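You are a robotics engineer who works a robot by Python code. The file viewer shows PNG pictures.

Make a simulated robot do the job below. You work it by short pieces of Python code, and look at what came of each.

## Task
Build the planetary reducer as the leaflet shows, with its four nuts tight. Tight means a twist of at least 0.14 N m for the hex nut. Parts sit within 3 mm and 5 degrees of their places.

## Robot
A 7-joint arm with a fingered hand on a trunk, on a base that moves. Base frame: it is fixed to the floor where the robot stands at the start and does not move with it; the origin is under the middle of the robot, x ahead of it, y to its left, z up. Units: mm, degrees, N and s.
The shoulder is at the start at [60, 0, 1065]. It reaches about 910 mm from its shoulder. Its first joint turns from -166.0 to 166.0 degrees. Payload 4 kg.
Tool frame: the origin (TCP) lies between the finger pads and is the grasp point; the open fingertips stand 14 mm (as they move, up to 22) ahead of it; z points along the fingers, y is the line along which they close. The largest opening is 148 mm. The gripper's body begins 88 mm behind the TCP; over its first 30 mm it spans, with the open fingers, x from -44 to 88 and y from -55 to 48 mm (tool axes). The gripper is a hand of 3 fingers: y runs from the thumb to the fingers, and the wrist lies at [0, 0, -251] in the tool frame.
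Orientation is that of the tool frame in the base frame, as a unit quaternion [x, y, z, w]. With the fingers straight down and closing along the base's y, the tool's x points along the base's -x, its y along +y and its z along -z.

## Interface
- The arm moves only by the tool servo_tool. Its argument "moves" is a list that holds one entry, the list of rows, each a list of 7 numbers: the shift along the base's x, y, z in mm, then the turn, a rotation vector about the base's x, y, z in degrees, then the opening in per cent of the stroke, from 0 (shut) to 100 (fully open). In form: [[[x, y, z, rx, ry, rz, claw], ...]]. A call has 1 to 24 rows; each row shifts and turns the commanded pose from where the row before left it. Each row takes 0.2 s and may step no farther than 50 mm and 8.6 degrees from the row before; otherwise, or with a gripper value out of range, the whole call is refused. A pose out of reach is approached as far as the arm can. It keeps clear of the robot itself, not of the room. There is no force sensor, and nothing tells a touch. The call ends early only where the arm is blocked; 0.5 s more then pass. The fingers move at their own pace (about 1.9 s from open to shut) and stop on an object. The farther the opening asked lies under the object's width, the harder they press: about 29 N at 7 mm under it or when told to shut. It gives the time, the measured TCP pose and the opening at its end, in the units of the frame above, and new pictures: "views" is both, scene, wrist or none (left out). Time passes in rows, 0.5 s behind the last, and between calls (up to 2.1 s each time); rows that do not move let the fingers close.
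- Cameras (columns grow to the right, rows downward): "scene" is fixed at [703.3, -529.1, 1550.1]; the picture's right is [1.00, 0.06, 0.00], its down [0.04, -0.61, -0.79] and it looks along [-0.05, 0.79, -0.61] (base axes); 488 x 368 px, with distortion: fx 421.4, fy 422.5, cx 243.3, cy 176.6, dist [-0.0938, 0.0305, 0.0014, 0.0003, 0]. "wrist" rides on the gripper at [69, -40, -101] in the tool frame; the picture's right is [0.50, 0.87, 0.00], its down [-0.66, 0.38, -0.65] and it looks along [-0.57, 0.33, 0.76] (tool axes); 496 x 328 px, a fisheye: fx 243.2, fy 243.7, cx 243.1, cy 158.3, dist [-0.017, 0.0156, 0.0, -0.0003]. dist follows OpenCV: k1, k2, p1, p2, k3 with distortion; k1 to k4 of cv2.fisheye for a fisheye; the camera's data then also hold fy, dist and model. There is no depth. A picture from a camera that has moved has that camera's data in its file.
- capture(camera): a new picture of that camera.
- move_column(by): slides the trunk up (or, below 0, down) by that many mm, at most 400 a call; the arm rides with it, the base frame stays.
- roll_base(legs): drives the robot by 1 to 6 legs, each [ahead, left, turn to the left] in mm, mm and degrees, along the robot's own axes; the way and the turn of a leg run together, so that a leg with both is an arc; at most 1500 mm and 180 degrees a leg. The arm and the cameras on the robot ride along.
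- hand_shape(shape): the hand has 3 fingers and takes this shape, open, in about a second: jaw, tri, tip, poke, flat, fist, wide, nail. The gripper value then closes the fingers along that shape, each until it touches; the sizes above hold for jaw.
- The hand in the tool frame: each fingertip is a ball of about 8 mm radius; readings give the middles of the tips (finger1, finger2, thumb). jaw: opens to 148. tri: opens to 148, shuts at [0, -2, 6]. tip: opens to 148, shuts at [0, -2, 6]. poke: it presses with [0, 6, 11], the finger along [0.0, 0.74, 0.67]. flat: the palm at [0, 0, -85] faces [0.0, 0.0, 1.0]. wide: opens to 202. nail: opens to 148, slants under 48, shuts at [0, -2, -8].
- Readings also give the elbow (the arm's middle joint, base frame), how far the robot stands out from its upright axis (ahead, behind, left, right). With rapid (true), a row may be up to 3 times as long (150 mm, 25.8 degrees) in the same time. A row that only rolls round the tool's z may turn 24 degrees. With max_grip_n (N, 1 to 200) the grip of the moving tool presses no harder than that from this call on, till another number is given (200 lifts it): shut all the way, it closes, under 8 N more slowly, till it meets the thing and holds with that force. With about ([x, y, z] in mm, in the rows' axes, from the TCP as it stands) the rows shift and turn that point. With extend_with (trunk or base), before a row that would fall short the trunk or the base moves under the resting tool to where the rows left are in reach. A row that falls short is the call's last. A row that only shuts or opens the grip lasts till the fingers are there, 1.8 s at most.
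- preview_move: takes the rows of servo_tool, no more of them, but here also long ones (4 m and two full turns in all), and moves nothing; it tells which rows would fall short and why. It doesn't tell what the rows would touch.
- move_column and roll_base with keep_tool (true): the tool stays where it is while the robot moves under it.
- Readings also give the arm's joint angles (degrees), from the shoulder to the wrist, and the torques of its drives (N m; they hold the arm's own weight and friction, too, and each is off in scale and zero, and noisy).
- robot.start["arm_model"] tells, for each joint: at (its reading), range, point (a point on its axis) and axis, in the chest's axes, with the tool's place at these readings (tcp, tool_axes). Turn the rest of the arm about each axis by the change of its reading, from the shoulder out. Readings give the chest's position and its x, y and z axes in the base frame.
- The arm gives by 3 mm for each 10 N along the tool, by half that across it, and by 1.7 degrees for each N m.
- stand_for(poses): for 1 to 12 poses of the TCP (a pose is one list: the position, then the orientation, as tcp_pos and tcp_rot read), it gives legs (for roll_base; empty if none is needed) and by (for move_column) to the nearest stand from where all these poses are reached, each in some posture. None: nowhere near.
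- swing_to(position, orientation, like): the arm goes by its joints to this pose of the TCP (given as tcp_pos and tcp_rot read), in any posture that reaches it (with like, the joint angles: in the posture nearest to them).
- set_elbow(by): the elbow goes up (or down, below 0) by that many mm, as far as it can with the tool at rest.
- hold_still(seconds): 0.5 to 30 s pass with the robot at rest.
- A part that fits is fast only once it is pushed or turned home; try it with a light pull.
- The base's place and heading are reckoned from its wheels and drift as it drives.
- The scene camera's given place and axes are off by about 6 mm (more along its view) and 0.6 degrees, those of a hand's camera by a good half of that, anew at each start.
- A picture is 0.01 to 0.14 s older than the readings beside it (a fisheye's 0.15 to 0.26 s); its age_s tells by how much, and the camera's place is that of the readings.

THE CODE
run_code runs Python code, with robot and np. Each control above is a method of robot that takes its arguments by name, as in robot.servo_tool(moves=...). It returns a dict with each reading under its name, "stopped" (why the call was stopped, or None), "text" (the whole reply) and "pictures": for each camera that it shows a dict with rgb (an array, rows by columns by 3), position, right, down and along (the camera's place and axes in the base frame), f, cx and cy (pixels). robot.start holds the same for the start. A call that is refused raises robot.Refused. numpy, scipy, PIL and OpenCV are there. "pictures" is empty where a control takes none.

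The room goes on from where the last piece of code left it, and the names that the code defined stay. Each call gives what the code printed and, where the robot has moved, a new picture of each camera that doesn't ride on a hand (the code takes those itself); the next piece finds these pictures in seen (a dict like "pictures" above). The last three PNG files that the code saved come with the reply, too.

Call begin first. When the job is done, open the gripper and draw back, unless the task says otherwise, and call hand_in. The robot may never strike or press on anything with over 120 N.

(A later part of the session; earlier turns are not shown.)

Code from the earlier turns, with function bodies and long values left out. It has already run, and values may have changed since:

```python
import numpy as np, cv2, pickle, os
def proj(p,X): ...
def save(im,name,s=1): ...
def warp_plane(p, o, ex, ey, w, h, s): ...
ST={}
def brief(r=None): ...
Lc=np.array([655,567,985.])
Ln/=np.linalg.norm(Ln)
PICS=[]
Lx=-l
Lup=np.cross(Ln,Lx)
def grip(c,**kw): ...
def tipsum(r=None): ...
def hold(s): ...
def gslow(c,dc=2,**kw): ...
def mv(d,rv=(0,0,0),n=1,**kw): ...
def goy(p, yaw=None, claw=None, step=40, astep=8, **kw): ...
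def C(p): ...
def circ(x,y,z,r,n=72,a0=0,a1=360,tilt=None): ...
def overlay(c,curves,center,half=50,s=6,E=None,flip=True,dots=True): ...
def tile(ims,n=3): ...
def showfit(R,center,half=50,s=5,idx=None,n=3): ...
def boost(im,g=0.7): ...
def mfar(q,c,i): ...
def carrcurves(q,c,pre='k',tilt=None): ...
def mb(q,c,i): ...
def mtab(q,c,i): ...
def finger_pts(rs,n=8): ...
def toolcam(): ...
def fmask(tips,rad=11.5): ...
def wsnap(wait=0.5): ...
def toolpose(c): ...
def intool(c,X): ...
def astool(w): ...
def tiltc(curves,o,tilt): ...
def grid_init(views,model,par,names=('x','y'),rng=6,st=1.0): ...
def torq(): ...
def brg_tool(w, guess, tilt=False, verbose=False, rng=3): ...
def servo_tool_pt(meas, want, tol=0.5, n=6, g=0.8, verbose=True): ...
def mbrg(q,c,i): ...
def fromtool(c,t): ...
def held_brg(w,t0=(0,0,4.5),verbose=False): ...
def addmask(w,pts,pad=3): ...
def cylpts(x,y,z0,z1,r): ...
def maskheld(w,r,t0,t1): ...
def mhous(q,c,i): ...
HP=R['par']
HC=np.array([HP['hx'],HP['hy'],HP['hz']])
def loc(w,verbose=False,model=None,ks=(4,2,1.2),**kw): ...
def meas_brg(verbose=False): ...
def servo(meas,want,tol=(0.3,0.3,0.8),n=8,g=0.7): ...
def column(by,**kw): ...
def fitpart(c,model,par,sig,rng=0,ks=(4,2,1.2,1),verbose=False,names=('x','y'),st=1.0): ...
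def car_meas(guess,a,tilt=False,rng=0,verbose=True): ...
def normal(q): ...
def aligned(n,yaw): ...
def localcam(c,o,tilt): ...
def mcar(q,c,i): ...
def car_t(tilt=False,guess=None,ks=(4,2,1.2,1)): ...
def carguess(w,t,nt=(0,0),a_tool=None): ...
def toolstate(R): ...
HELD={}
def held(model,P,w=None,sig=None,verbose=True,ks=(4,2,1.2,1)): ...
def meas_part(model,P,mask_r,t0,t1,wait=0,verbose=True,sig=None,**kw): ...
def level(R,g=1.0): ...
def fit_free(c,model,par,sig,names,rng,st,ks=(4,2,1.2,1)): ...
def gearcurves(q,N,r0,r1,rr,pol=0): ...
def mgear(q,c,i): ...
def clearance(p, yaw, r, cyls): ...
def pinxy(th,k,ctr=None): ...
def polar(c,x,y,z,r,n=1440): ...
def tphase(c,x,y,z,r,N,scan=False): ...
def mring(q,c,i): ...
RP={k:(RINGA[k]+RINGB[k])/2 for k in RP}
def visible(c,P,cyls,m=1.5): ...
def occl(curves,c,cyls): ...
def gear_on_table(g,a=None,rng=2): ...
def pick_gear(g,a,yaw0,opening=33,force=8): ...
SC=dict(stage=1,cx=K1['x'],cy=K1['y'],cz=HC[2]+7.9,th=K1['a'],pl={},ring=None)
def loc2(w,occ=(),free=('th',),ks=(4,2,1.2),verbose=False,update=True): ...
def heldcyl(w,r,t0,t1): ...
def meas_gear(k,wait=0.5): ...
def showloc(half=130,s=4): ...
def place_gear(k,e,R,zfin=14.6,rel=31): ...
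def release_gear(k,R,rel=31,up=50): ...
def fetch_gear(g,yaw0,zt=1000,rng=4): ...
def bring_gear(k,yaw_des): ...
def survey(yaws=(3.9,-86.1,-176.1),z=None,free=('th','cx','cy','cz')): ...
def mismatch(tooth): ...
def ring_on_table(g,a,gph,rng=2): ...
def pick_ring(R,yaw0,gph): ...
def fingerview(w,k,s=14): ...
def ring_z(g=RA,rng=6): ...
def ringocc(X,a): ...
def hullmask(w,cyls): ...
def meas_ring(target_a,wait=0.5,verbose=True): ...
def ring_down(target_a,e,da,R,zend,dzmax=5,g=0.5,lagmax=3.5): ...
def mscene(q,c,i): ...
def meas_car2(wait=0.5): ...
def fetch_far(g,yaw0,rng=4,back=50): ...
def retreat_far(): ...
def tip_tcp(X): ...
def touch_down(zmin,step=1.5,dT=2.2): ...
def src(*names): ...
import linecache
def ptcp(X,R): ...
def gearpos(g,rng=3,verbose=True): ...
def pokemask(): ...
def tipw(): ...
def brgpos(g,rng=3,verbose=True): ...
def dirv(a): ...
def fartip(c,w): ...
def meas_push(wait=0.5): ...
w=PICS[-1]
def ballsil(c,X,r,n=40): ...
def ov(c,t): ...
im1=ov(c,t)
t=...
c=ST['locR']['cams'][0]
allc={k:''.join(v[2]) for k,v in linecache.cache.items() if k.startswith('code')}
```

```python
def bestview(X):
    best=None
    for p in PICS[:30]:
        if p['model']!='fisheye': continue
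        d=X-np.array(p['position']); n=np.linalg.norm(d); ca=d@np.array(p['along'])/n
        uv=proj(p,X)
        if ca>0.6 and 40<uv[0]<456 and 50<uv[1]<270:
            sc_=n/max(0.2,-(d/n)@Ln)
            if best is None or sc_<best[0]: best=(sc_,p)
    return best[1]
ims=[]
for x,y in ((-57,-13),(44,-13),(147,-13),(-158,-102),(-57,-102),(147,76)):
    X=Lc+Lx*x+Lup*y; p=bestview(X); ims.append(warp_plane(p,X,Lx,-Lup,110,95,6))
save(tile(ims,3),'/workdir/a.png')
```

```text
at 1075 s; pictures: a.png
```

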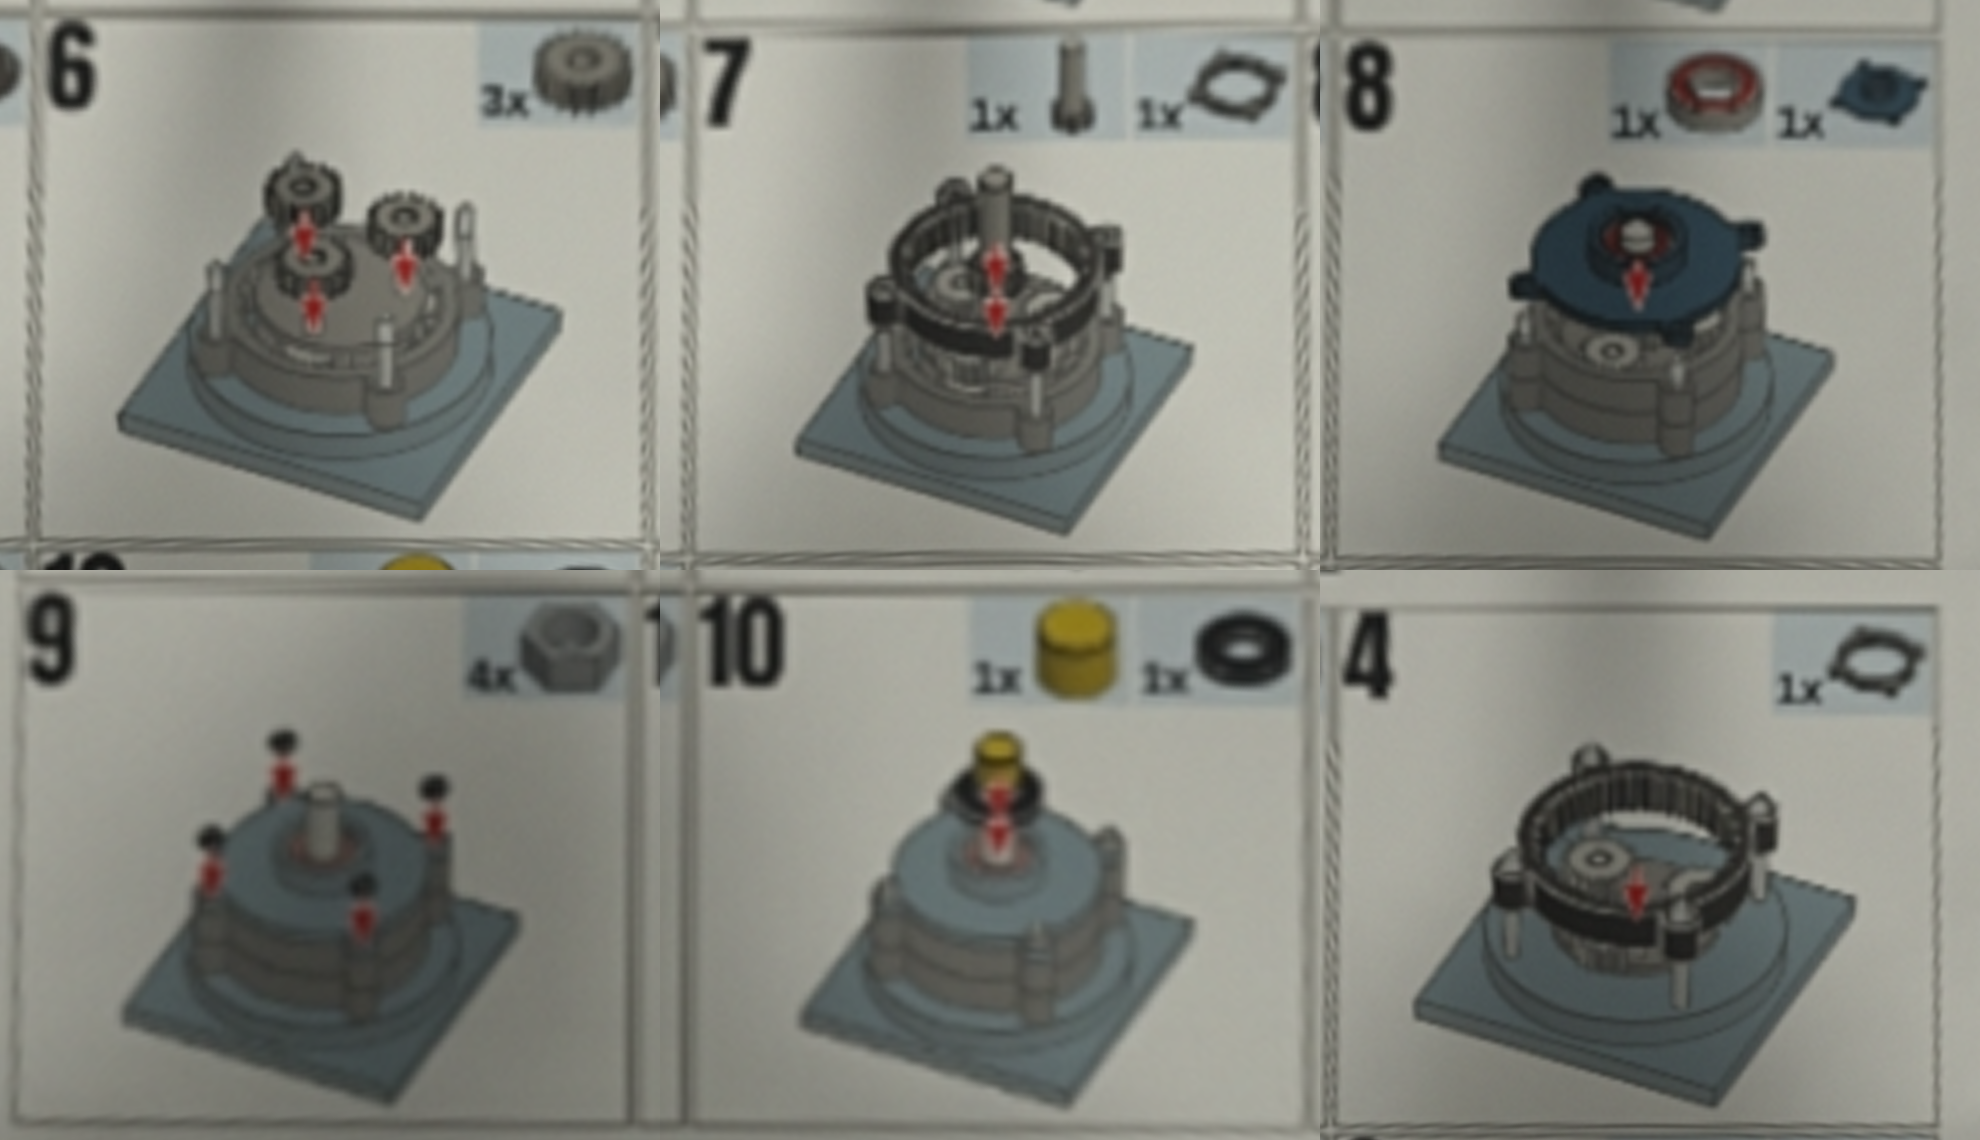

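```python
for k in ('code77','code79','code80','code81','code82','code83','code86','code87','code88','code89','code90','code91'):
    v=allc.get(k,''); 
    v='\n'.join(l for l in v.split('\n') if not l.startswith('    ') and not l.startswith('def '))
    print('-----',k); print(v[-850:])
```

```text
----- code77

R=survey(); save(showfit(R,HC+[0,0,20],80,4,n=3),'a.png')
for k in range(4): print(k,mismatch(HP['ha']+90*k+4.43))
RA=np.array([508.3,132.6,872])
print(prev(RA+[0,0,-4],Rdown(-86.7)))
goy([HC[0],HC[1],1000],-120); goy([RA[0],RA[1],1000],-86.7,claw=97); goy([RA[0],RA[1],915],step=25); brief()
R=ring_on_table(RA,78.2,4.43,4); save(showfit(R,R['X'],150,3,n=1),'b.png')

----- code79

w=PICS[-1]
par=grid_init([w],mring,dict(RP,x=512,y=133.6,z=872.4,a=78.5,g=4.43,teeth=0),names=('x','y','z'),rng=3,st=1.5)
R=fitpart(w,mring,par,dict(x=5,y=5,z=3,a=2,tx=3,ty=3) if 'tx' in par else dict(x=5,y=5,z=3,a=2),ks=(4,2,1.2),verbose=True); print(R['t'],ST['p'],ST['cp'])
print(ST['r']['text'])
save(sheet([PICS[-4],PICS[-3],PICS[-2],PICS[-1]],2),'a.png',2)

----- code80

save(tile([boost(fingerview(w,k,11)) for k in (0,2) for w in (HS[100][1],HS[82][1],HS[30][1],PICS[-1])],4),'a.png')
c=toolcam()
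for v in (214,216,218):
im=HS[100][1]['rgb']; print([int(im[v,244].astype(int).sum()) for v in range(210,224)])

----- code81

gslow(92,4); RA=np.array([511.9,133.6,872.6])
mv([0,0,-8],n=3)
servo_tool_pt(lambda:ring_on_table(RA,78.7,4.43)['t'],[0,0,-6.0],tol=np.array([1.0,1.0,0.7]),n=4,verbose=False)
gslow(82,2,max_grip_n=200); print(tipsum())
grip(0); print(tipsum(),ST['r']['clock']); hold(0.5); print(tipsum())
R=ring_z()
mv([0,0,4],n=3); R=ring_z(); hold(1); R=ring_z()
save(R['cams'][0]['rgb'][::-1,::-1],'a.png',2)

----- code82

HELD['s']=toolstate(R); HELD['P']=dict(RP,g=4.43,teeth=1)
mv([0,0,12],n=4); R=held(mring,HELD['P'],ks=(2,1.2,1)); print(R['X'],ST['r']['clock'])
hold(2); R=held(mring,HELD['P'],ks=(2,1.2,1)); print(R['X'],ST['r']['clock'])
save(showfit(R,R['X'],190,2.6,n=1),'a.png')

----- code83

goy([ST['cp'][0],ST['cp'][1],1005],step=15); goy([HC[0],HC[1],1005],-176.9,step=15,astep=6); brief()
goy([HC[0],HC[1],975],step=10)
e,da,R=meas_ring(-11.2); print(R['par']['a'])
save(np.hstack([showloc(165,3),showfit(R,R['X'],165,3,n=1)]),'a.png')

----- code86

mv([0,0,3.5],n=2); ST['claw']=78; gslow(90,2); hold(0.5); print(tipsum())
mv([0,0,75],n=8); sync()
SC['ring']=dict(z=HC[2]+24.2)
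R=survey((-176.1,-86.1,3.9)); save(showfit(R,HC+[0,0,20],100,3.3,n=3),'a.png')
print(mismatch(-11.2+4.43))

----- code87
c'])
K2=np.array([433.8,338.8,869.3])
goy([HC[0],HC[1],1000]); goy([K2[0],K2[1],980],93,claw=66); goy([K2[0],K2[1],915],step=25)
w=wsnap(); R=fitpart(w,mcar,dict(KP,x=K2[0],y=K2[1],z=K2[2],a=90.5),dict(x=5,y=5,z=3,a=4),rng=4,verbose=True); K2P=R['par']; K2=R['X']; print(R['q']); KV=[w]
az=135; dd=np.array([np.cos(np.radians(az)),np.sin(np.radians(az)),0]); Rl=Rt_(az-30,50); pl=K2-dd*52; pl[2]=902
tips=[pl+Rl.apply([57*np.cos(a),57*np.sin(a),6]) for a in FAZ]; print([np.r_[uv_(t),round(t[2])] for t in tips],pl+Rl.apply(CT))
print(prev(pl+[0,0,50],Rl))
go(pl+[0,0,60],Rdown(az-30)); go(None,Rl); brief()
go(pl,Rl,step=12); w=wsnap(); KV.append(w); brief()
go(pl+[0,0,70],Rl,step=25); go(None,Rdown(az-30)); ST['yaw']=az-30
save(np.hstack([boost(overlay(C(w),[],K2-[0,0,12],45,7.3),0.45)[:656],cv2.resize(w['rgb'][::-1,::-1],(992,656))]),'a.png')

----- code88

par=dict(K2P,useth=1,th=5)
R=efit(KV,mcar,par,dict(x=2,y=2,z=2,a=2,th=1,hp=1,kr=0.5),ks=(2,1.2,1),psig=(0.7,0.08)); q=R['par']; c=R['cams'][1]; K2P=q
v=c['position'][:2]-[q['x'],q['y']]; a0=np.degrees(np.arctan2(v[1],v[0])); print('view az',a0,'pins',[(q['a']+120*k) for k in range(3)])
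A=np.arange(-90,90,0.2)+a0; Z=np.arange(-4,-24,-0.05)
ims=[]
for r in (16.8,12.5):
save(np.vstack(ims),'a.png',1.3)

----- code89

KP2=dict(KP,kr=43.7,hp=12.3,th=5); K2=np.array([K2P['x'],K2P['y'],K2P['z']])
goy([K2[0],K2[1],930],35.5,claw=68,step=25); goy([K2[0],K2[1],893],step=12)
KT=dict(KP2,x=K2[0],y=K2[1],z=K2[2],a=90.9,tx=0,ty=0)
R=car_t(); mv(ST['cR'].apply(R['t']-[0,0,8]),n=4); gslow(63,1.5)
servo_tool_pt(lambda:car_t()['t'],[0,0,2.6],tol=np.array([0.8,0.8,0.6]),n=5,verbose=False)
gslow(60,1.0,max_grip_n=18); gslow(56,1.0); R=car_t(True); gslow(52,1.4); R=car_t(True); HELD['s']=toolstate(R)
mv([0,0,6],n=3); R=held(mcar,KP2); print(ST['r']['clock']); hold(2); R=held(mcar,KP2); print(ST['r']['clock'],R['X'])
save(showfit(R,R['X'],120,4,n=1),'a.png')

----- code90

_mscene0=mscene
cams=ST['locR']['cams'] if False else None
vs=[p for p in PICS if p['model']=='fisheye' and abs(p['tcp'][2]-968)<4 and np.hypot(*(p['tcp'][:2]-HC[:2]))<5][-3:]
cs=[loc2(v,update=False) for v in vs]
R=efit(cs,mring,dict(RP,x=HC[0],y=HC[1],z=HC[2]+24.2,a=-11.2,g=4.43,teeth=1),dict(x=2,y=2,z=2,a=1),psig=None,ks=(2,1.2,1)); q=R['par']
SC['ring']=dict(x=q['x'],y=q['y'],z=q['z'],a=q['a'],g=4.43); print(np.array([q['x'],q['y'],q['z']])-HC)
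ctr=np.mean(list(S1['gc'].values()),0); a2=-60.7
yaw=a2-180+HELD['s'][2]; yaw=3.9+((yaw-3.9+60)%120-60); print(yaw,ctr)
goy([ST['cp'][0],ST['cp'][1],1000],step=20); goy([ctr[0],ctr[1],1000],yaw,step=25); fine(); goy([ctr[0],ctr[1],950],step=15)
e,da,R=meas_car2()
save(showloc(165,3),'a.png')

----- code91

mv([-0.7*e[0],-0.7*e[1],47-e[2]],level(R,0.8)+[0,0,-da],n=4)
for i in range(5):
tz0=R['t'][2]; lag0=(ST['p']-ST['cp'])[2]
for i in range(5):
save(R['cams'][0]['rgb'][::-1,::-1],'a.png',2)
at 1075 s; pictures: none, as the robot has not moved
```

```python
RB=np.array([831.2,120.0,872.5])
goy([ST['cp'][0],ST['cp'][1],1000],5.4,claw=97); goy([RB[0],RB[1],1000]); goy([RB[0],RB[1],915],step=25)
R=ring_on_table(RB,80.46,2.66,4); RB=R['X'].copy(); aB=R['par']['a']
Rg=fitpart(R['cams'][0],mring,R['par'],dict(x=5,y=5,z=3,a=2,g=1),ks=(1.2,1),verbose=True)
yaw=aB-75
goy(ST['cp']+ST['cR'].apply(R['t']-[0,0,18]),yaw,step=10)
R=ring_on_table(RB,aB,2.66); mv(ST['cR'].apply(R['t']-[0,0,-3.5]),n=5)
gslow(92,2)
servo_tool_pt(lambda:ring_on_table(RB,aB,2.66)['t'],[0,0,-6.0],tol=np.array([1.0,1.0,0.7]),n=4,verbose=False)
gslow(82,2,max_grip_n=200); print(tipsum())
grip(0); hold(0.5); print(tipsum())
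R=ring_on_table(RB,aB,2.66,3); HELD['s']=toolstate(R); HELD['P']=dict(RP,g=2.66,teeth=1)
mv([0,0,5],n=3); R=held(mring,HELD['P'],ks=(3,2,1.2,1)); print(R['X'])
mv([0,0,12],n=4); hold(1.5); R=held(mring,HELD['P'],ks=(2,1.2,1)); print(R['X'])
save(showfit(R,R['X'],190,2.6,n=1),'/workdir/a.png')
```

```text
ring [831.92 120.32 873.06] a 80.36 tool [-2.33 -0.32 42.96] (734, 0.19) [-16.6   -5.63]
x=831.92(0.03) y=120.32(0.03) z=873.07(0.06) a=80.28(0.05) g=2.74(0.05)
 n/med: 734/0.19
  ring [831.85 119.39 873.22] a 80.50 tool [ 0.44  1.33 19.2 ] (729, 0.24) [-16.86  -5.38]
  ring [831.52 119.3  872.91] a 80.54 tool [ 0.46 -0.65 -4.63] (654, 0.25) [-16.83  -5.05]
  ring [831.22 120.11 873.22] a 80.57 tool [ 0.52  0.42 -5.97] (650, 0.24) [-17.    -5.16]
w 121.9 r [67.2 65.3 65.5] z [8.4 6.2 6.6]
w 118.9 r [67.  64.9 64.6] z [8.2 7.2 7.2]
  ring [831.12 120.08 873.18] a 80.56 tool [ 0.74  0.6  -6.16] (608, 0.24) [-17.26  -4.63]
held [ 0.99  0.76 -5.85] n [-0.07  0.29] a 104.5 (600, 0.23) w 118.9 r [67.  64.9 64.6] z [8.2 7.2 7.2] [-21.39  -7.51]
[832.08 119.9  875.46]
held [ 0.89  1.07 -5.81] n [0.   0.29] a 104.6 (594, 0.23) w 118.8 r [67.  64.9 64.2] z [8.6 7.2 7.3] [-21.37  -7.76]
[832.27 122.02 890.31]
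at 1093 s; pictures: scene, a.png
```

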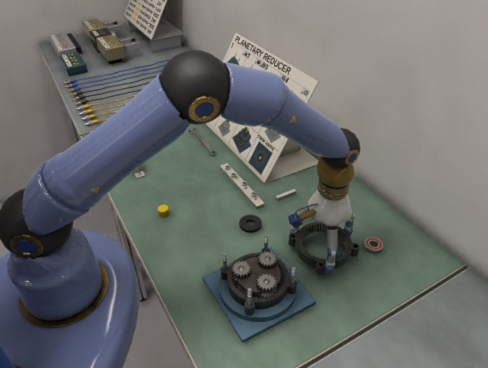

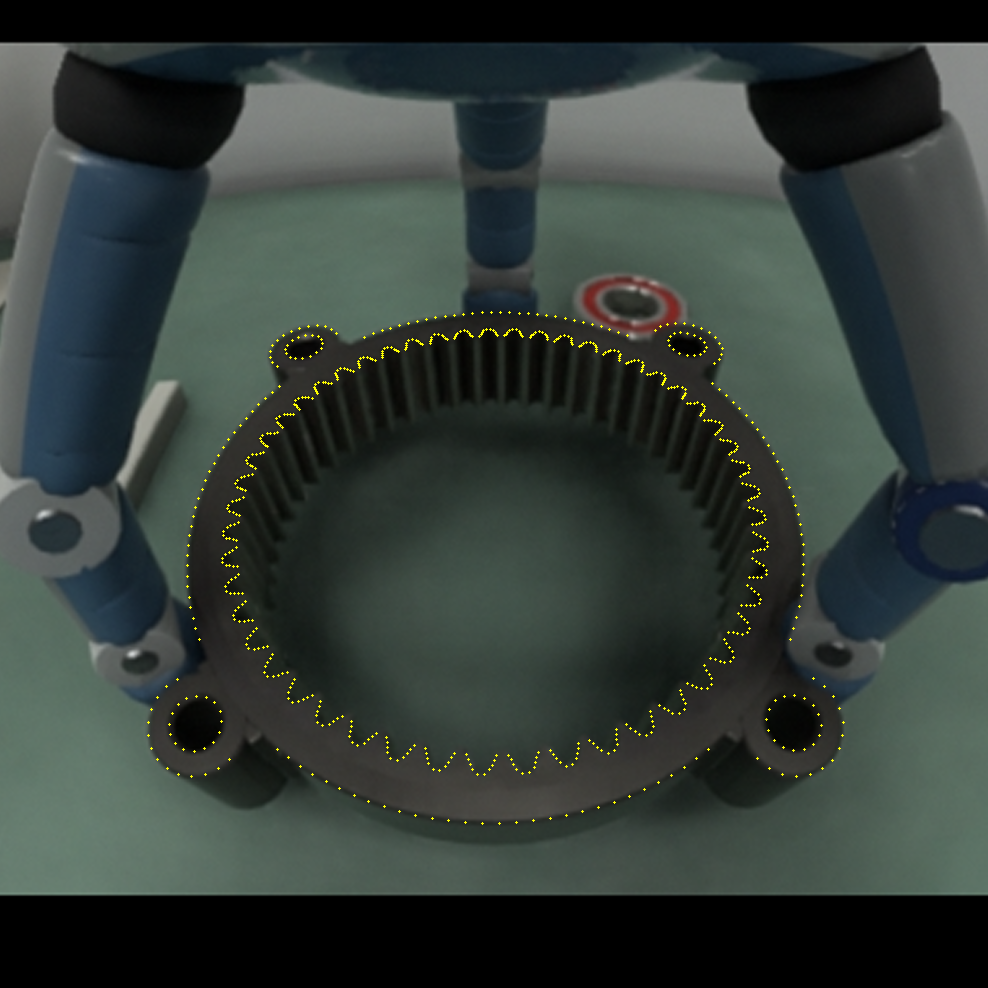

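```python
goy([ST['cp'][0],ST['cp'][1],1005],step=15); goy([HC[0],HC[1],1005],ST['yaw']-1.7,step=15,astep=6); brief()
goy([HC[0],HC[1],975],step=10)
ta=78.8
e,da,R=meas_ring(ta); im1=showloc(165,3)
assert np.hypot(e[0],e[1])<5 and R['q'][1]<0.35
mv([-e[0],-e[1],94-e[2]],level(R)+[0,0,-da],n=3)
for i in range(6):
    e,da,R=meas_ring(ta)
    if np.hypot(e[0],e[1])<0.6 and abs(da)<0.3: break
    mv([-0.5*e[0],-0.5*e[1],0.3*(93-e[2])],[0,0,-0.6*da])
e,da,R=ring_down(ta,e,da,R,80,4)
save(np.hstack([im1,showloc(165,3)]),'/workdir/a.png')
```

```text
t 1098.5 p [693.7, 4.3, 1005.8] q [-0.031, 1.0, 0.001, -0.002] w 118.3 J [88.3, 10.0, 21.6, 120.6, -4.6, 50.3, -75.2] stop None
t1100.1 ring [ -1.23  -0.88 102.89] da 0.36 tilt -0.3 0.0 tool [ 0.93  1.39 -5.53] (602, 0.22) (786, 0.14) T [-12.32  -7.54] lag [-0.78 -2.63  1.  ]
t1101.7 ring [ 0.03  0.67 92.93] da -0.18 tilt 0.0 -0.0 tool [ 0.91  1.49 -5.48] (611, 0.21) (736, 0.14) T [-12.6   -7.39] lag [-0.81 -1.11  0.69]
t1102.4 ring [-0.06  0.66 93.07] da -0.17 tilt 0.0 -0.0 tool [ 0.94  1.49 -5.52] (612, 0.21) (736, 0.14) T [-12.37  -7.39] lag [-0.79 -0.77  0.67]
t1103.5 ring [-0.65 -0.18 94.  ] da 0.27 tilt -0.1 0.0 tool [ 0.93  1.5  -5.49] (607, 0.22) (749, 0.14) T [-12.17  -7.36] lag [-0.62 -0.74  1.19]
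t1104.5 ring [-0.3  -0.23 93.33] da -0.21 tilt 0.0 -0.0 tool [ 0.92  1.5  -5.47] (607, 0.23) (744, 0.14) T [-12.38  -7.36] lag [-2.75 -1.43  1.29]
t1105.8 ring [ 0.54 -0.17 89.23] da -0.12 tilt 0.0 0.1 tool [ 0.93  1.48 -5.51] (606, 0.21) (728, 0.14) T [-12.66  -7.34] lag [-1.1  -1.55  0.79]
t1107.0 ring [ 0.14  0.64 84.19] da 0.38 tilt 0.0 0.1 tool [ 1.    1.57 -5.38] (602, 0.22) (678, 0.13) T [-12.67  -7.02] lag [ 0.57 -0.53 -0.11]
t1108.2 ring [ 0.28  0.46 81.68] da 0.27 tilt 0.1 0.1 tool [ 1.02  1.57 -5.35] (606, 0.19) (667, 0.13) T [-12.4   -7.48] lag [-0.45 -0.91  1.29]
t1109.3 ring [ 0.53  0.42 79.29] da -0.12 tilt 0.1 0.0 tool [ 1.04  1.61 -5.32] (619, 0.22) (650, 0.14) T [-12.58  -7.23] lag [-0.11 -1.08 -0.33]
at 1109 s; pictures: scene, a.png
```

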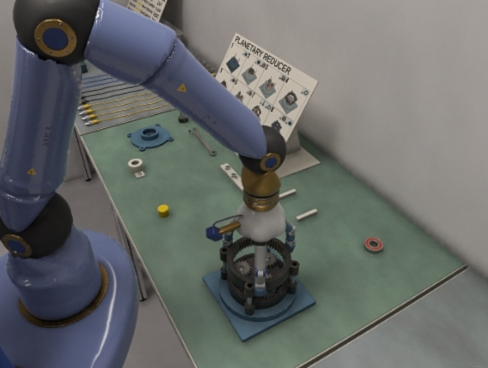

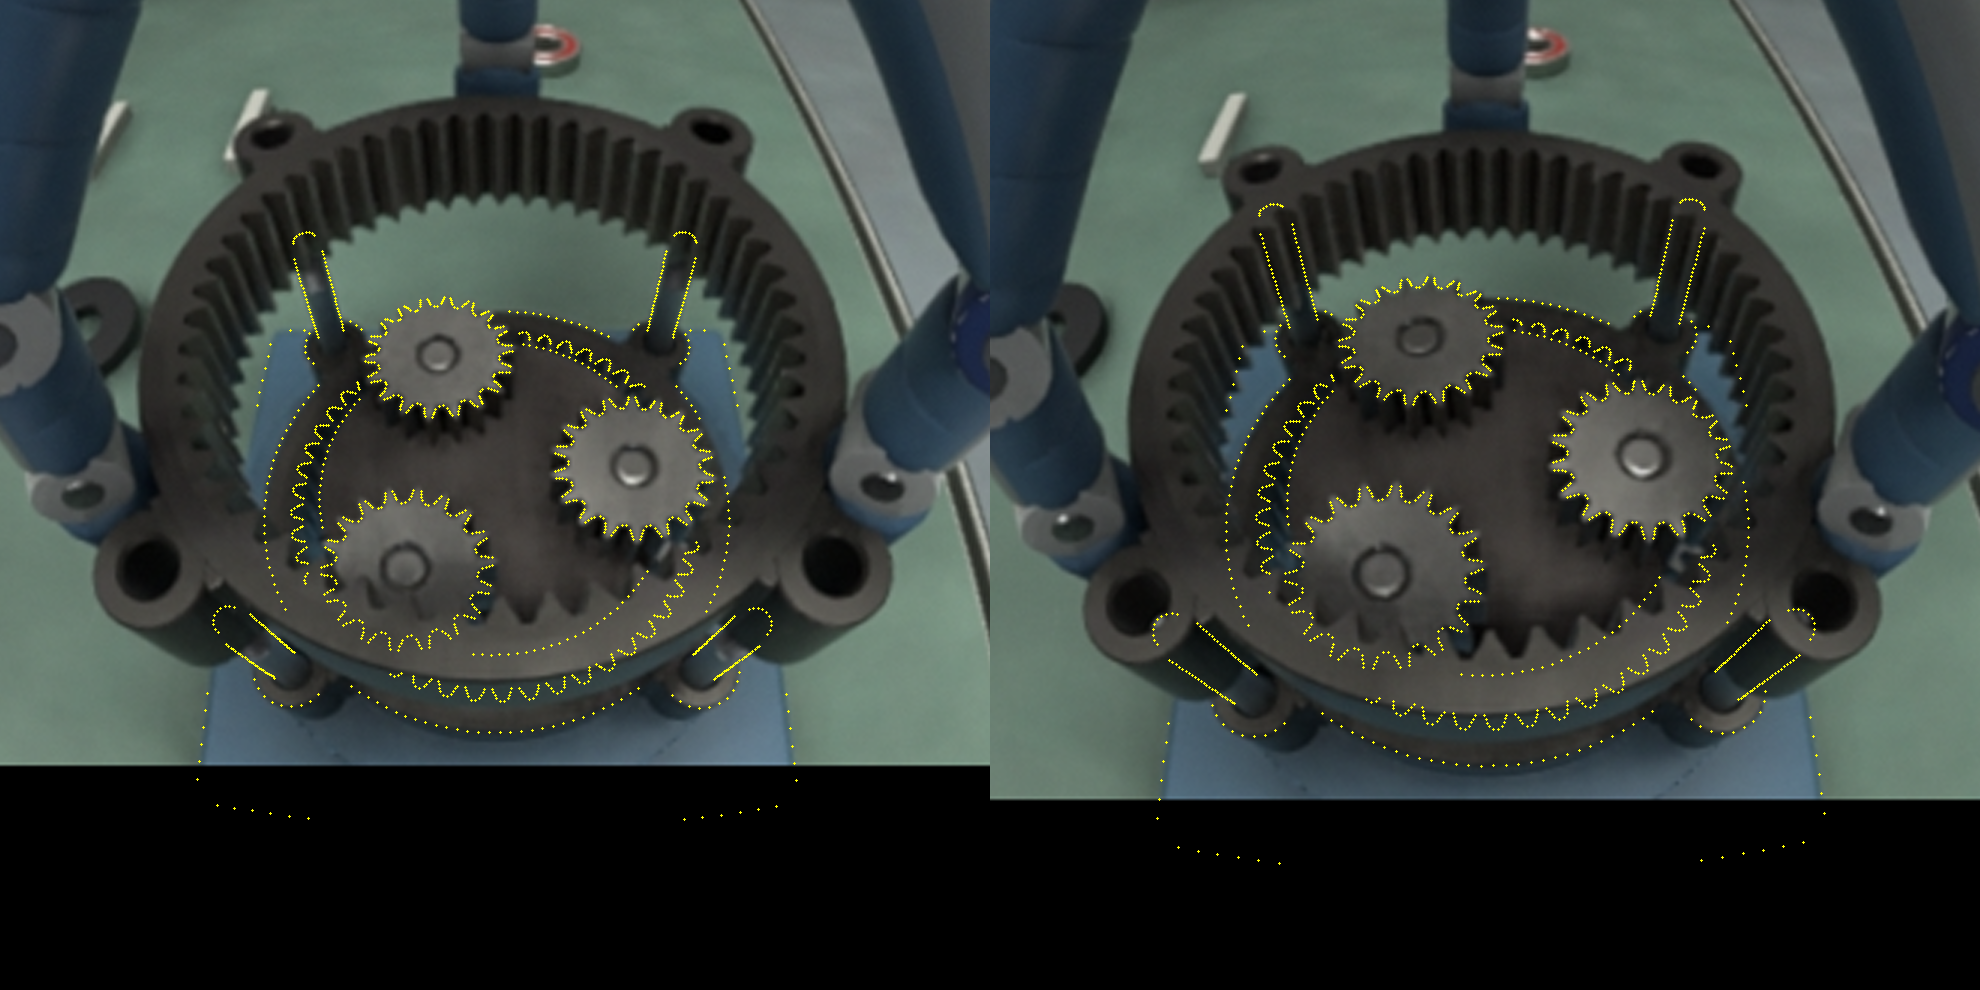

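```python
ta=78.35
e,da,R=ring_down(ta,e,da,R,71,4)
off=np.array([0.3,0.3,0])
for i in range(5):
    if np.hypot(*(e-off)[:2])<0.45 and abs(da)<0.2: break
    d=(off-e)*0.5; d[2]=0.3*(70.5-e[2]); mv(d,[0,0,-0.6*da]); e,da,R=meas_ring(ta)
lag0=(ST['p']-ST['cp'])[2]; T0=torq()[1]
for i in range(3):
    d=(off-e)*0.4; d[2]=-2.5; mv(d,[0,0,-0.4*da],n=2); e,da,R=meas_ring(ta)
    if torq()[1]-T0>2: print('resting'); break
save(showfit(R,R['X'],165,4,n=1),'/workdir/a.png')
```

```text
t1110.5 ring [ 1.07  0.07 75.68] da 0.45 tilt 0.1 0.2 tool [ 1.13  1.61 -5.32] (605, 0.21) (614, 0.12) T [-12.8  -7.6] lag [ 1.75 -1.07  0.87]
t1111.8 ring [-0.37  0.47 71.63] da 0.40 tilt 0.0 0.0 tool [ 1.06  1.64 -5.29] (612, 0.22) (576, 0.12) T [-12.8   -6.89] lag [ 0.48 -1.23  1.57]
t1112.9 ring [ 0.41  0.61 70.44] da 0.44 tilt 0.1 0.1 tool [ 1.05  1.65 -5.27] (609, 0.23) (561, 0.11) T [-12.99  -6.89] lag [ 1.05 -0.94 -0.09]
t1113.9 ring [-0.06  0.46 70.48] da 0.15 tilt -0.1 0.0 tool [ 1.05  1.6  -5.27] (608, 0.23) (577, 0.12) T [-12.45  -6.53] lag [ 0.71 -0.99 -0.11]
t1115.1 ring [ 0.14  0.25 69.03] da 0.07 tilt 0.0 0.2 tool [ 1.06  1.72 -5.32] (613, 0.22) (565, 0.11) T [-12.98  -7.02] lag [ 0.16 -0.93  0.89]
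t1116.2 ring [-0.18  0.37 67.46] da -0.00 tilt 0.3 -0.1 tool [ 1.02  1.63 -5.39] (600, 0.22) (546, 0.12) T [-12.25  -5.81] lag [-0.   -0.45  2.89]
t1117.2 ring [-0.06  0.01 66.55] da 0.16 tilt 0.8 0.0 tool [ 1.12  1.6  -5.53] (616, 0.21) (522, 0.15) T [-10.81  -5.6 ] lag [ 0.31 -0.42  4.09]
at 1117 s; pictures: scene, a.png
```

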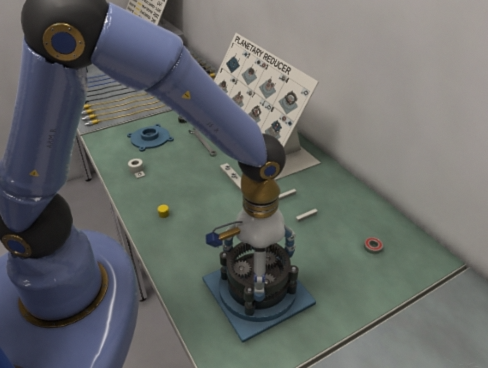

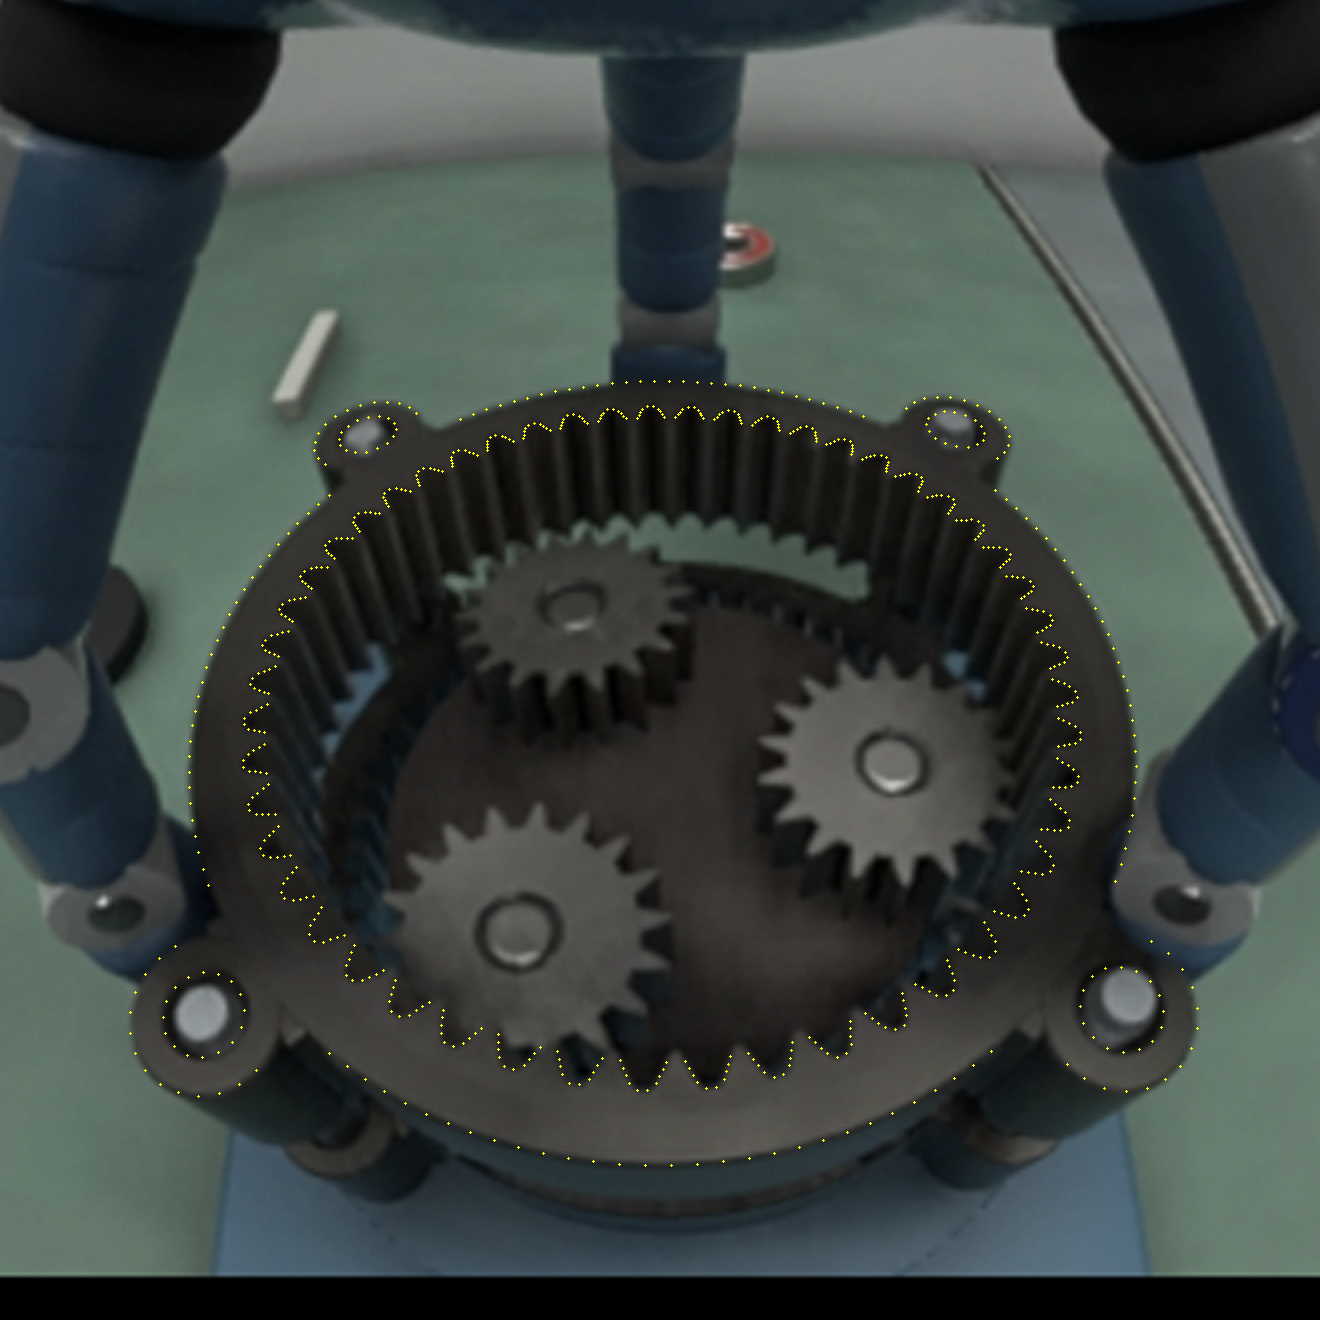

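```python
mv([0,0,5.5],n=2); e,da,R=meas_ring(ta)
ta=78.3; off=np.array([0.55,0.55,0])
for i in range(6):
    if np.hypot(*(e-off)[:2])<0.3 and abs(da)<0.2: break
    d=(off-e)*0.7; d[2]=0.3*(69.5-e[2]); mv(d,[0,0,-0.6*da]); e,da,R=meas_ring(ta)
T0=torq()[1]; lag0=(ST['p']-ST['cp'])[2]
for i in range(4):
    d=(off-e)*0.6; d[2]=-2.2; mv(d,[0,0,-0.4*da],n=2); e,da,R=meas_ring(ta)
    if (ST['p']-ST['cp'])[2]>3.2: print('resting'); break
save(showfit(R,R['X'],165,4,n=1),'/workdir/a.png')
```

```text
t1118.3 ring [-0.07  0.5  69.54] da 0.12 tilt 0.1 0.0 tool [ 1.03  1.66 -5.17] (615, 0.21) (569, 0.12) T [-12.7   -6.23] lag [-0.39  0.18 -0.01]
t1119.5 ring [-0.01  0.52 69.47] da 0.15 tilt 0.1 0.0 tool [ 0.99  1.69 -5.14] (617, 0.23) (564, 0.12) T [-13.    -6.02] lag [-0.83  0.05  0.  ]
t1120.7 ring [-0.02  0.49 69.5 ] da 0.11 tilt -0.0 0.1 tool [ 1.17  1.7  -5.17] (616, 0.23) (564, 0.11) T [-13.2   -7.12] lag [-1.02  0.03 -0.01]
t1121.9 ring [-0.02  0.47 69.46] da 0.11 tilt 0.1 0.0 tool [ 1.15  1.7  -5.1 ] (616, 0.21) (563, 0.12) T [-13.07  -7.37] lag [-1.42 -0.02  0.09]
t1123.1 ring [ 0.04  0.47 69.32] da 0.15 tilt 0.2 0.2 tool [ 1.3   1.71 -5.05] (614, 0.23) (567, 0.12) T [-13.32  -8.68] lag [-1.62 -0.07 -0.12]
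t1124.3 ring [ 0.06  0.42 69.34] da 0.09 tilt 0.2 0.3 tool [ 1.31  1.65 -5.07] (618, 0.23) (556, 0.12) T [-13.36  -8.74] lag [-1.97 -0.03 -0.18]
t1125.5 ring [ 0.07  0.5  69.32] da 0.06 tilt 0.1 0.3 tool [ 1.47  1.61 -5.07] (616, 0.22) (563, 0.11) T [-13.24  -8.83] lag [-2.22 -0.12 -0.22]
t1126.9 ring [ 0.08  0.44 68.64] da 0.13 tilt 0.5 0.5 tool [ 1.4   1.5  -5.27] (611, 0.21) (559, 0.12) T [-12.09  -8.15] lag [-1.11  0.46  3.58]
resting
at 1127 s; pictures: scene, a.png
```

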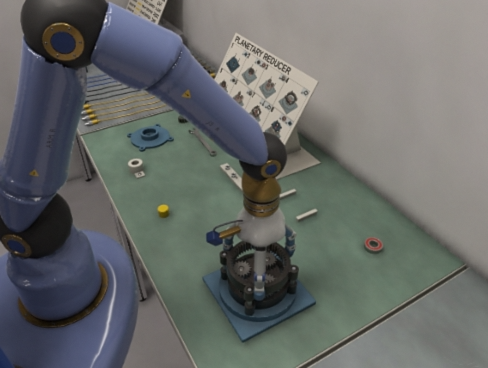

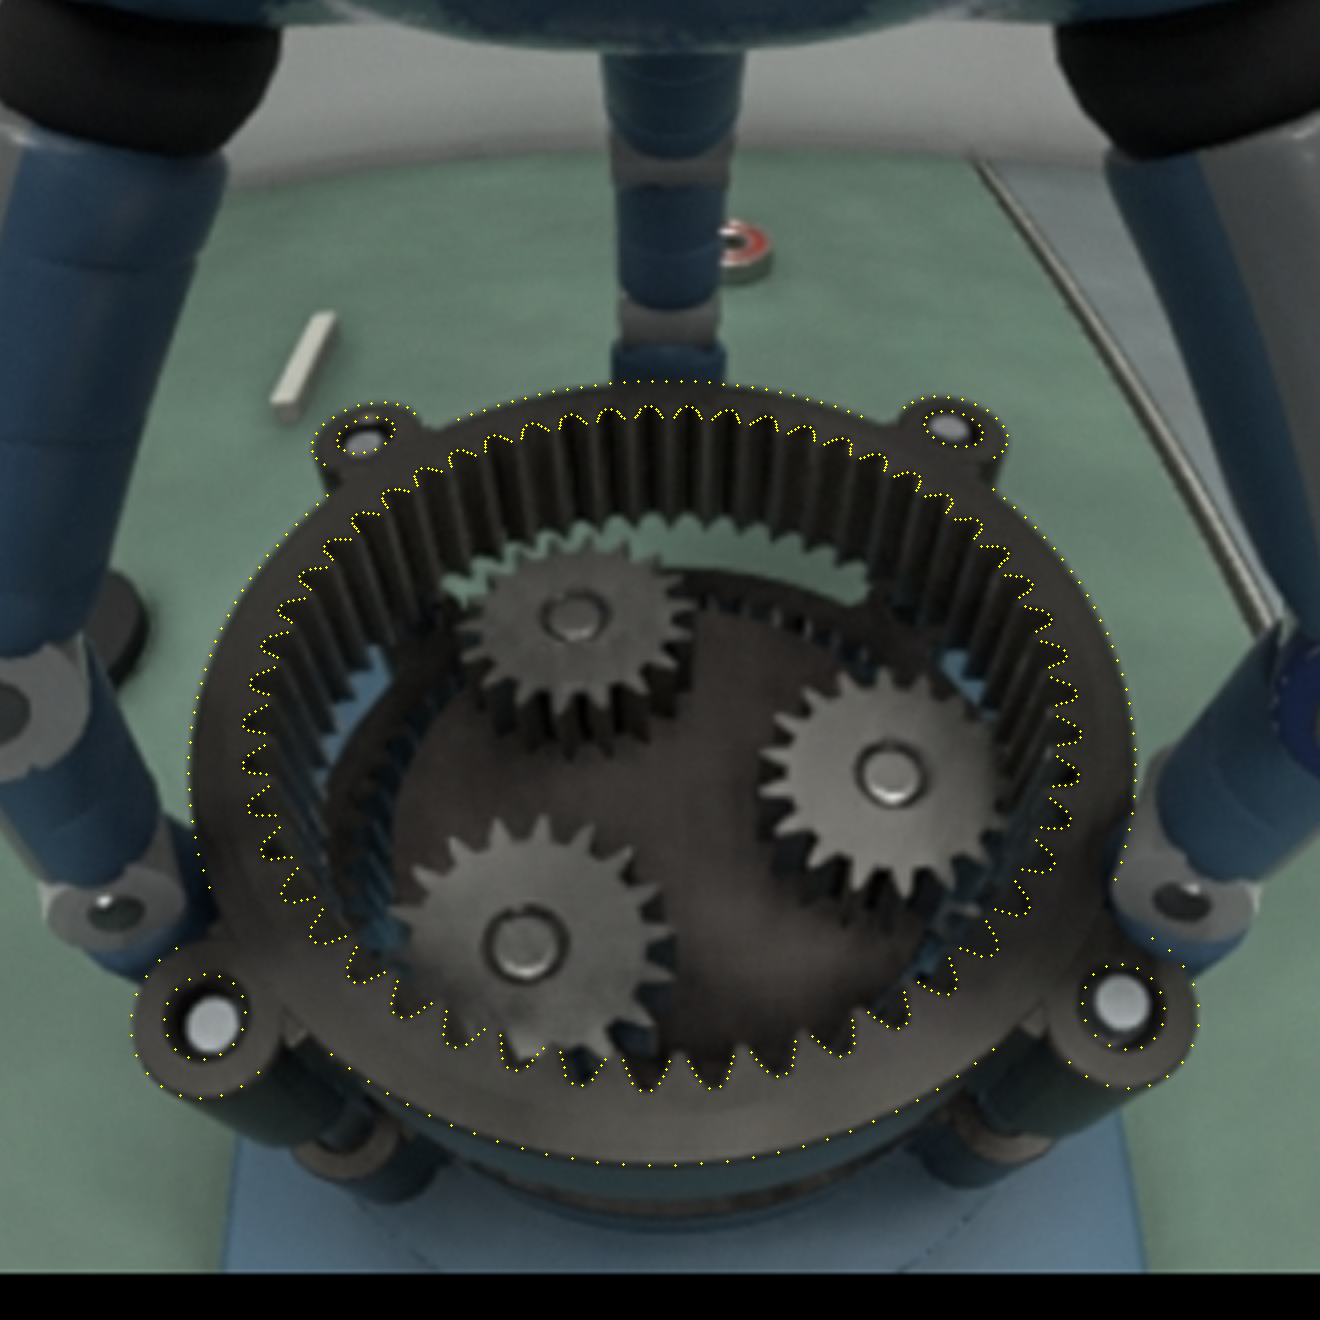

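```python
mv([-2.2,-0.4,3.0],[0,0,0.15],n=2); e,da,R=meas_ring(ta)
ta=78.55; off=np.array([0.15,0.15,0])
for i in range(3):
    if np.hypot(*(e-off)[:2])<0.3 and abs(da)<0.2: break
    d=(off-e)*0.6; d[2]=0.3*(69.5-e[2]); mv(d,[0,0,-0.6*da]); e,da,R=meas_ring(ta)
for i in range(4):
    d=(off-e)*0.4; d[2]=-2.2; mv(d,[0,0,-0.4*da],n=2); e,da,R=meas_ring(ta)
    if (ST['p']-ST['cp'])[2]>3.2: print('resting'); break
save(showfit(R,R['X'],165,4,n=1),'/workdir/a.png')
```

```text
t1128.3 ring [ 0.01  0.56 69.12] da 0.15 tilt -0.0 0.3 tool [ 1.14  1.75 -4.94] (617, 0.23) (564, 0.13) T [-13.88  -8.39] lag [-0.21  0.06 -1.12]
t1129.5 ring [ 0.05  0.53 69.13] da -0.13 tilt 0.0 0.3 tool [ 1.1   1.77 -5.07] (611, 0.23) (573, 0.13) T [-13.41  -7.79] lag [-0.29  0.3  -1.34]
t1130.8 ring [ 0.08  0.5  69.12] da -0.13 tilt 0.0 0.3 tool [ 1.1   1.74 -5.07] (624, 0.23) (566, 0.13) T [-13.49  -7.55] lag [-0.35  0.53 -1.45]
t1132.0 ring [ 0.06  0.43 69.21] da -0.16 tilt -0.0 0.3 tool [ 1.12  2.02 -4.98] (630, 0.22) (563, 0.11) T [-13.99  -8.14] lag [-0.39  0.44 -1.46]
t1133.4 ring [-0.08  0.37 69.01] da -0.25 tilt 0.1 0.1 tool [ 1.07  2.08 -5.15] (614, 0.22) (552, 0.1) T [-12.28  -6.17] lag [-0.52  0.45  0.24]
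t1134.8 ring [-0.07  0.48 66.51] da -0.12 tilt 0.2 -0.1 tool [ 0.98  2.29 -5.08] (618, 0.22) (532, 0.13) T [-12.02  -6.6 ] lag [-0.42  0.14  0.34]
t1136.2 ring [-0.22  0.42 64.94] da -0.14 tilt 0.2 -0.3 tool [ 0.93  2.28 -5.11] (615, 0.22) (515, 0.11) T [-11.71  -6.27] lag [-2.4   0.18  1.64]
t1137.6 ring [-0.14  0.53 62.58] da -0.12 tilt 0.2 -0.3 tool [ 1.02  2.37 -5.02] (618, 0.21) (495, 0.12) T [-12.19  -6.56] lag [-1.85  0.48  3.54]
resting
at 1138 s; pictures: scene, a.png
```

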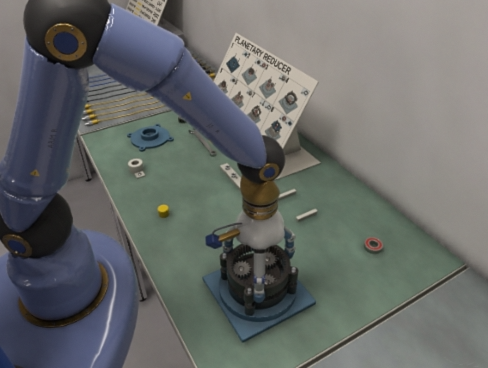

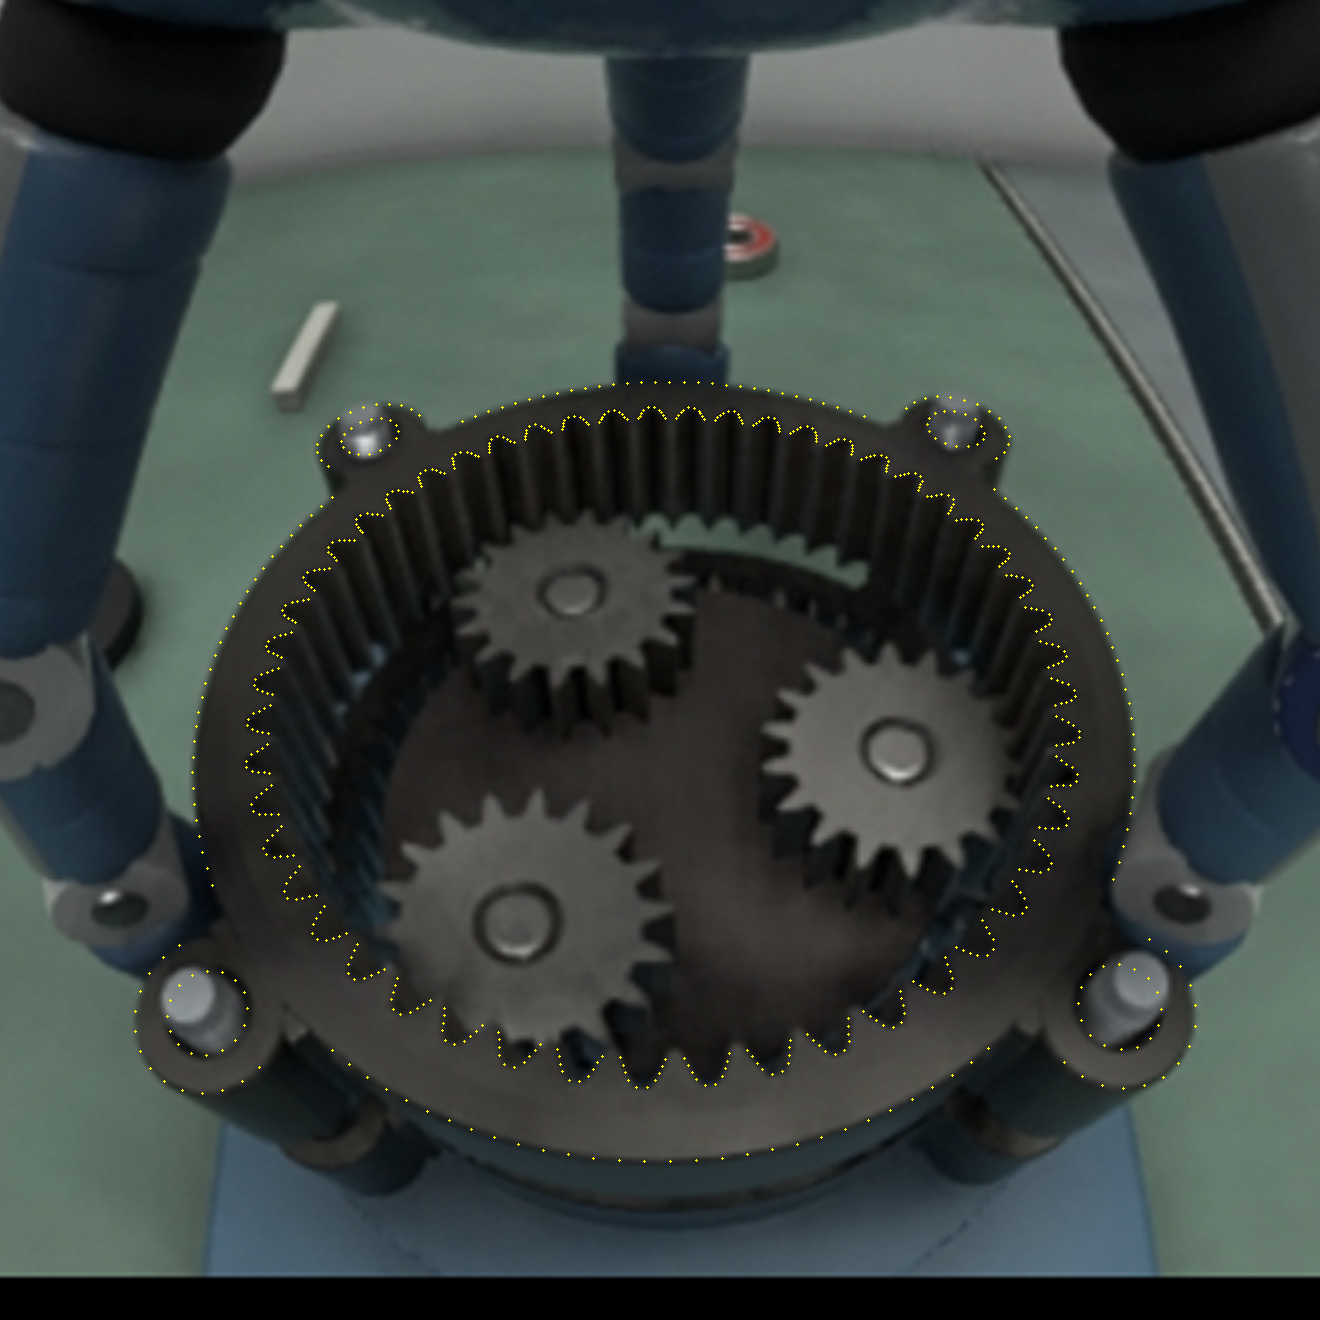

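```python
ta=78.75
for i in range(8):
    if e[2]<49.0: break
    mv([-0.4*e[0],-0.6*e[1],max(-3.5,47.6-e[2])],[0,0,-0.4*da],n=2); e,da,R=meas_ring(ta)
    if torq()[1]>-8.5: print('resting'); break
save(showfit(R,R['X'],165,4,n=1),'/workdir/a.png')
```

```text
t1139.0 ring [ 0.18  0.01 58.9 ] da -0.24 tilt 0.2 -0.4 tool [ 1.15  2.72 -4.95] (617, 0.22) (486, 0.11) T [-11.99  -6.45] lag [-1.11 -0.1   2.64]
t1140.4 ring [ 0.14  0.2  55.48] da -0.44 tilt 0.1 -0.4 tool [ 0.9   2.64 -4.92] (618, 0.22) (470, 0.12) T [-11.82  -5.19] lag [-0.84 -0.89  1.54]
t1141.8 ring [ 0.13  0.07 51.31] da -0.31 tilt 0.2 -0.3 tool [ 1.02  2.66 -4.82] (613, 0.21) (407, 0.11) T [-12.9  -6.4] lag [-1.38  0.33  1.14]
t1143.2 ring [ 0.35  0.04 48.16] da -0.29 tilt -0.1 0.1 tool [ 0.87  2.75 -4.99] (621, 0.21) (387, 0.1) T [-11.55  -5.23] lag [-0.63 -0.63  1.04]
at 1143 s; pictures: scene, a.png
```

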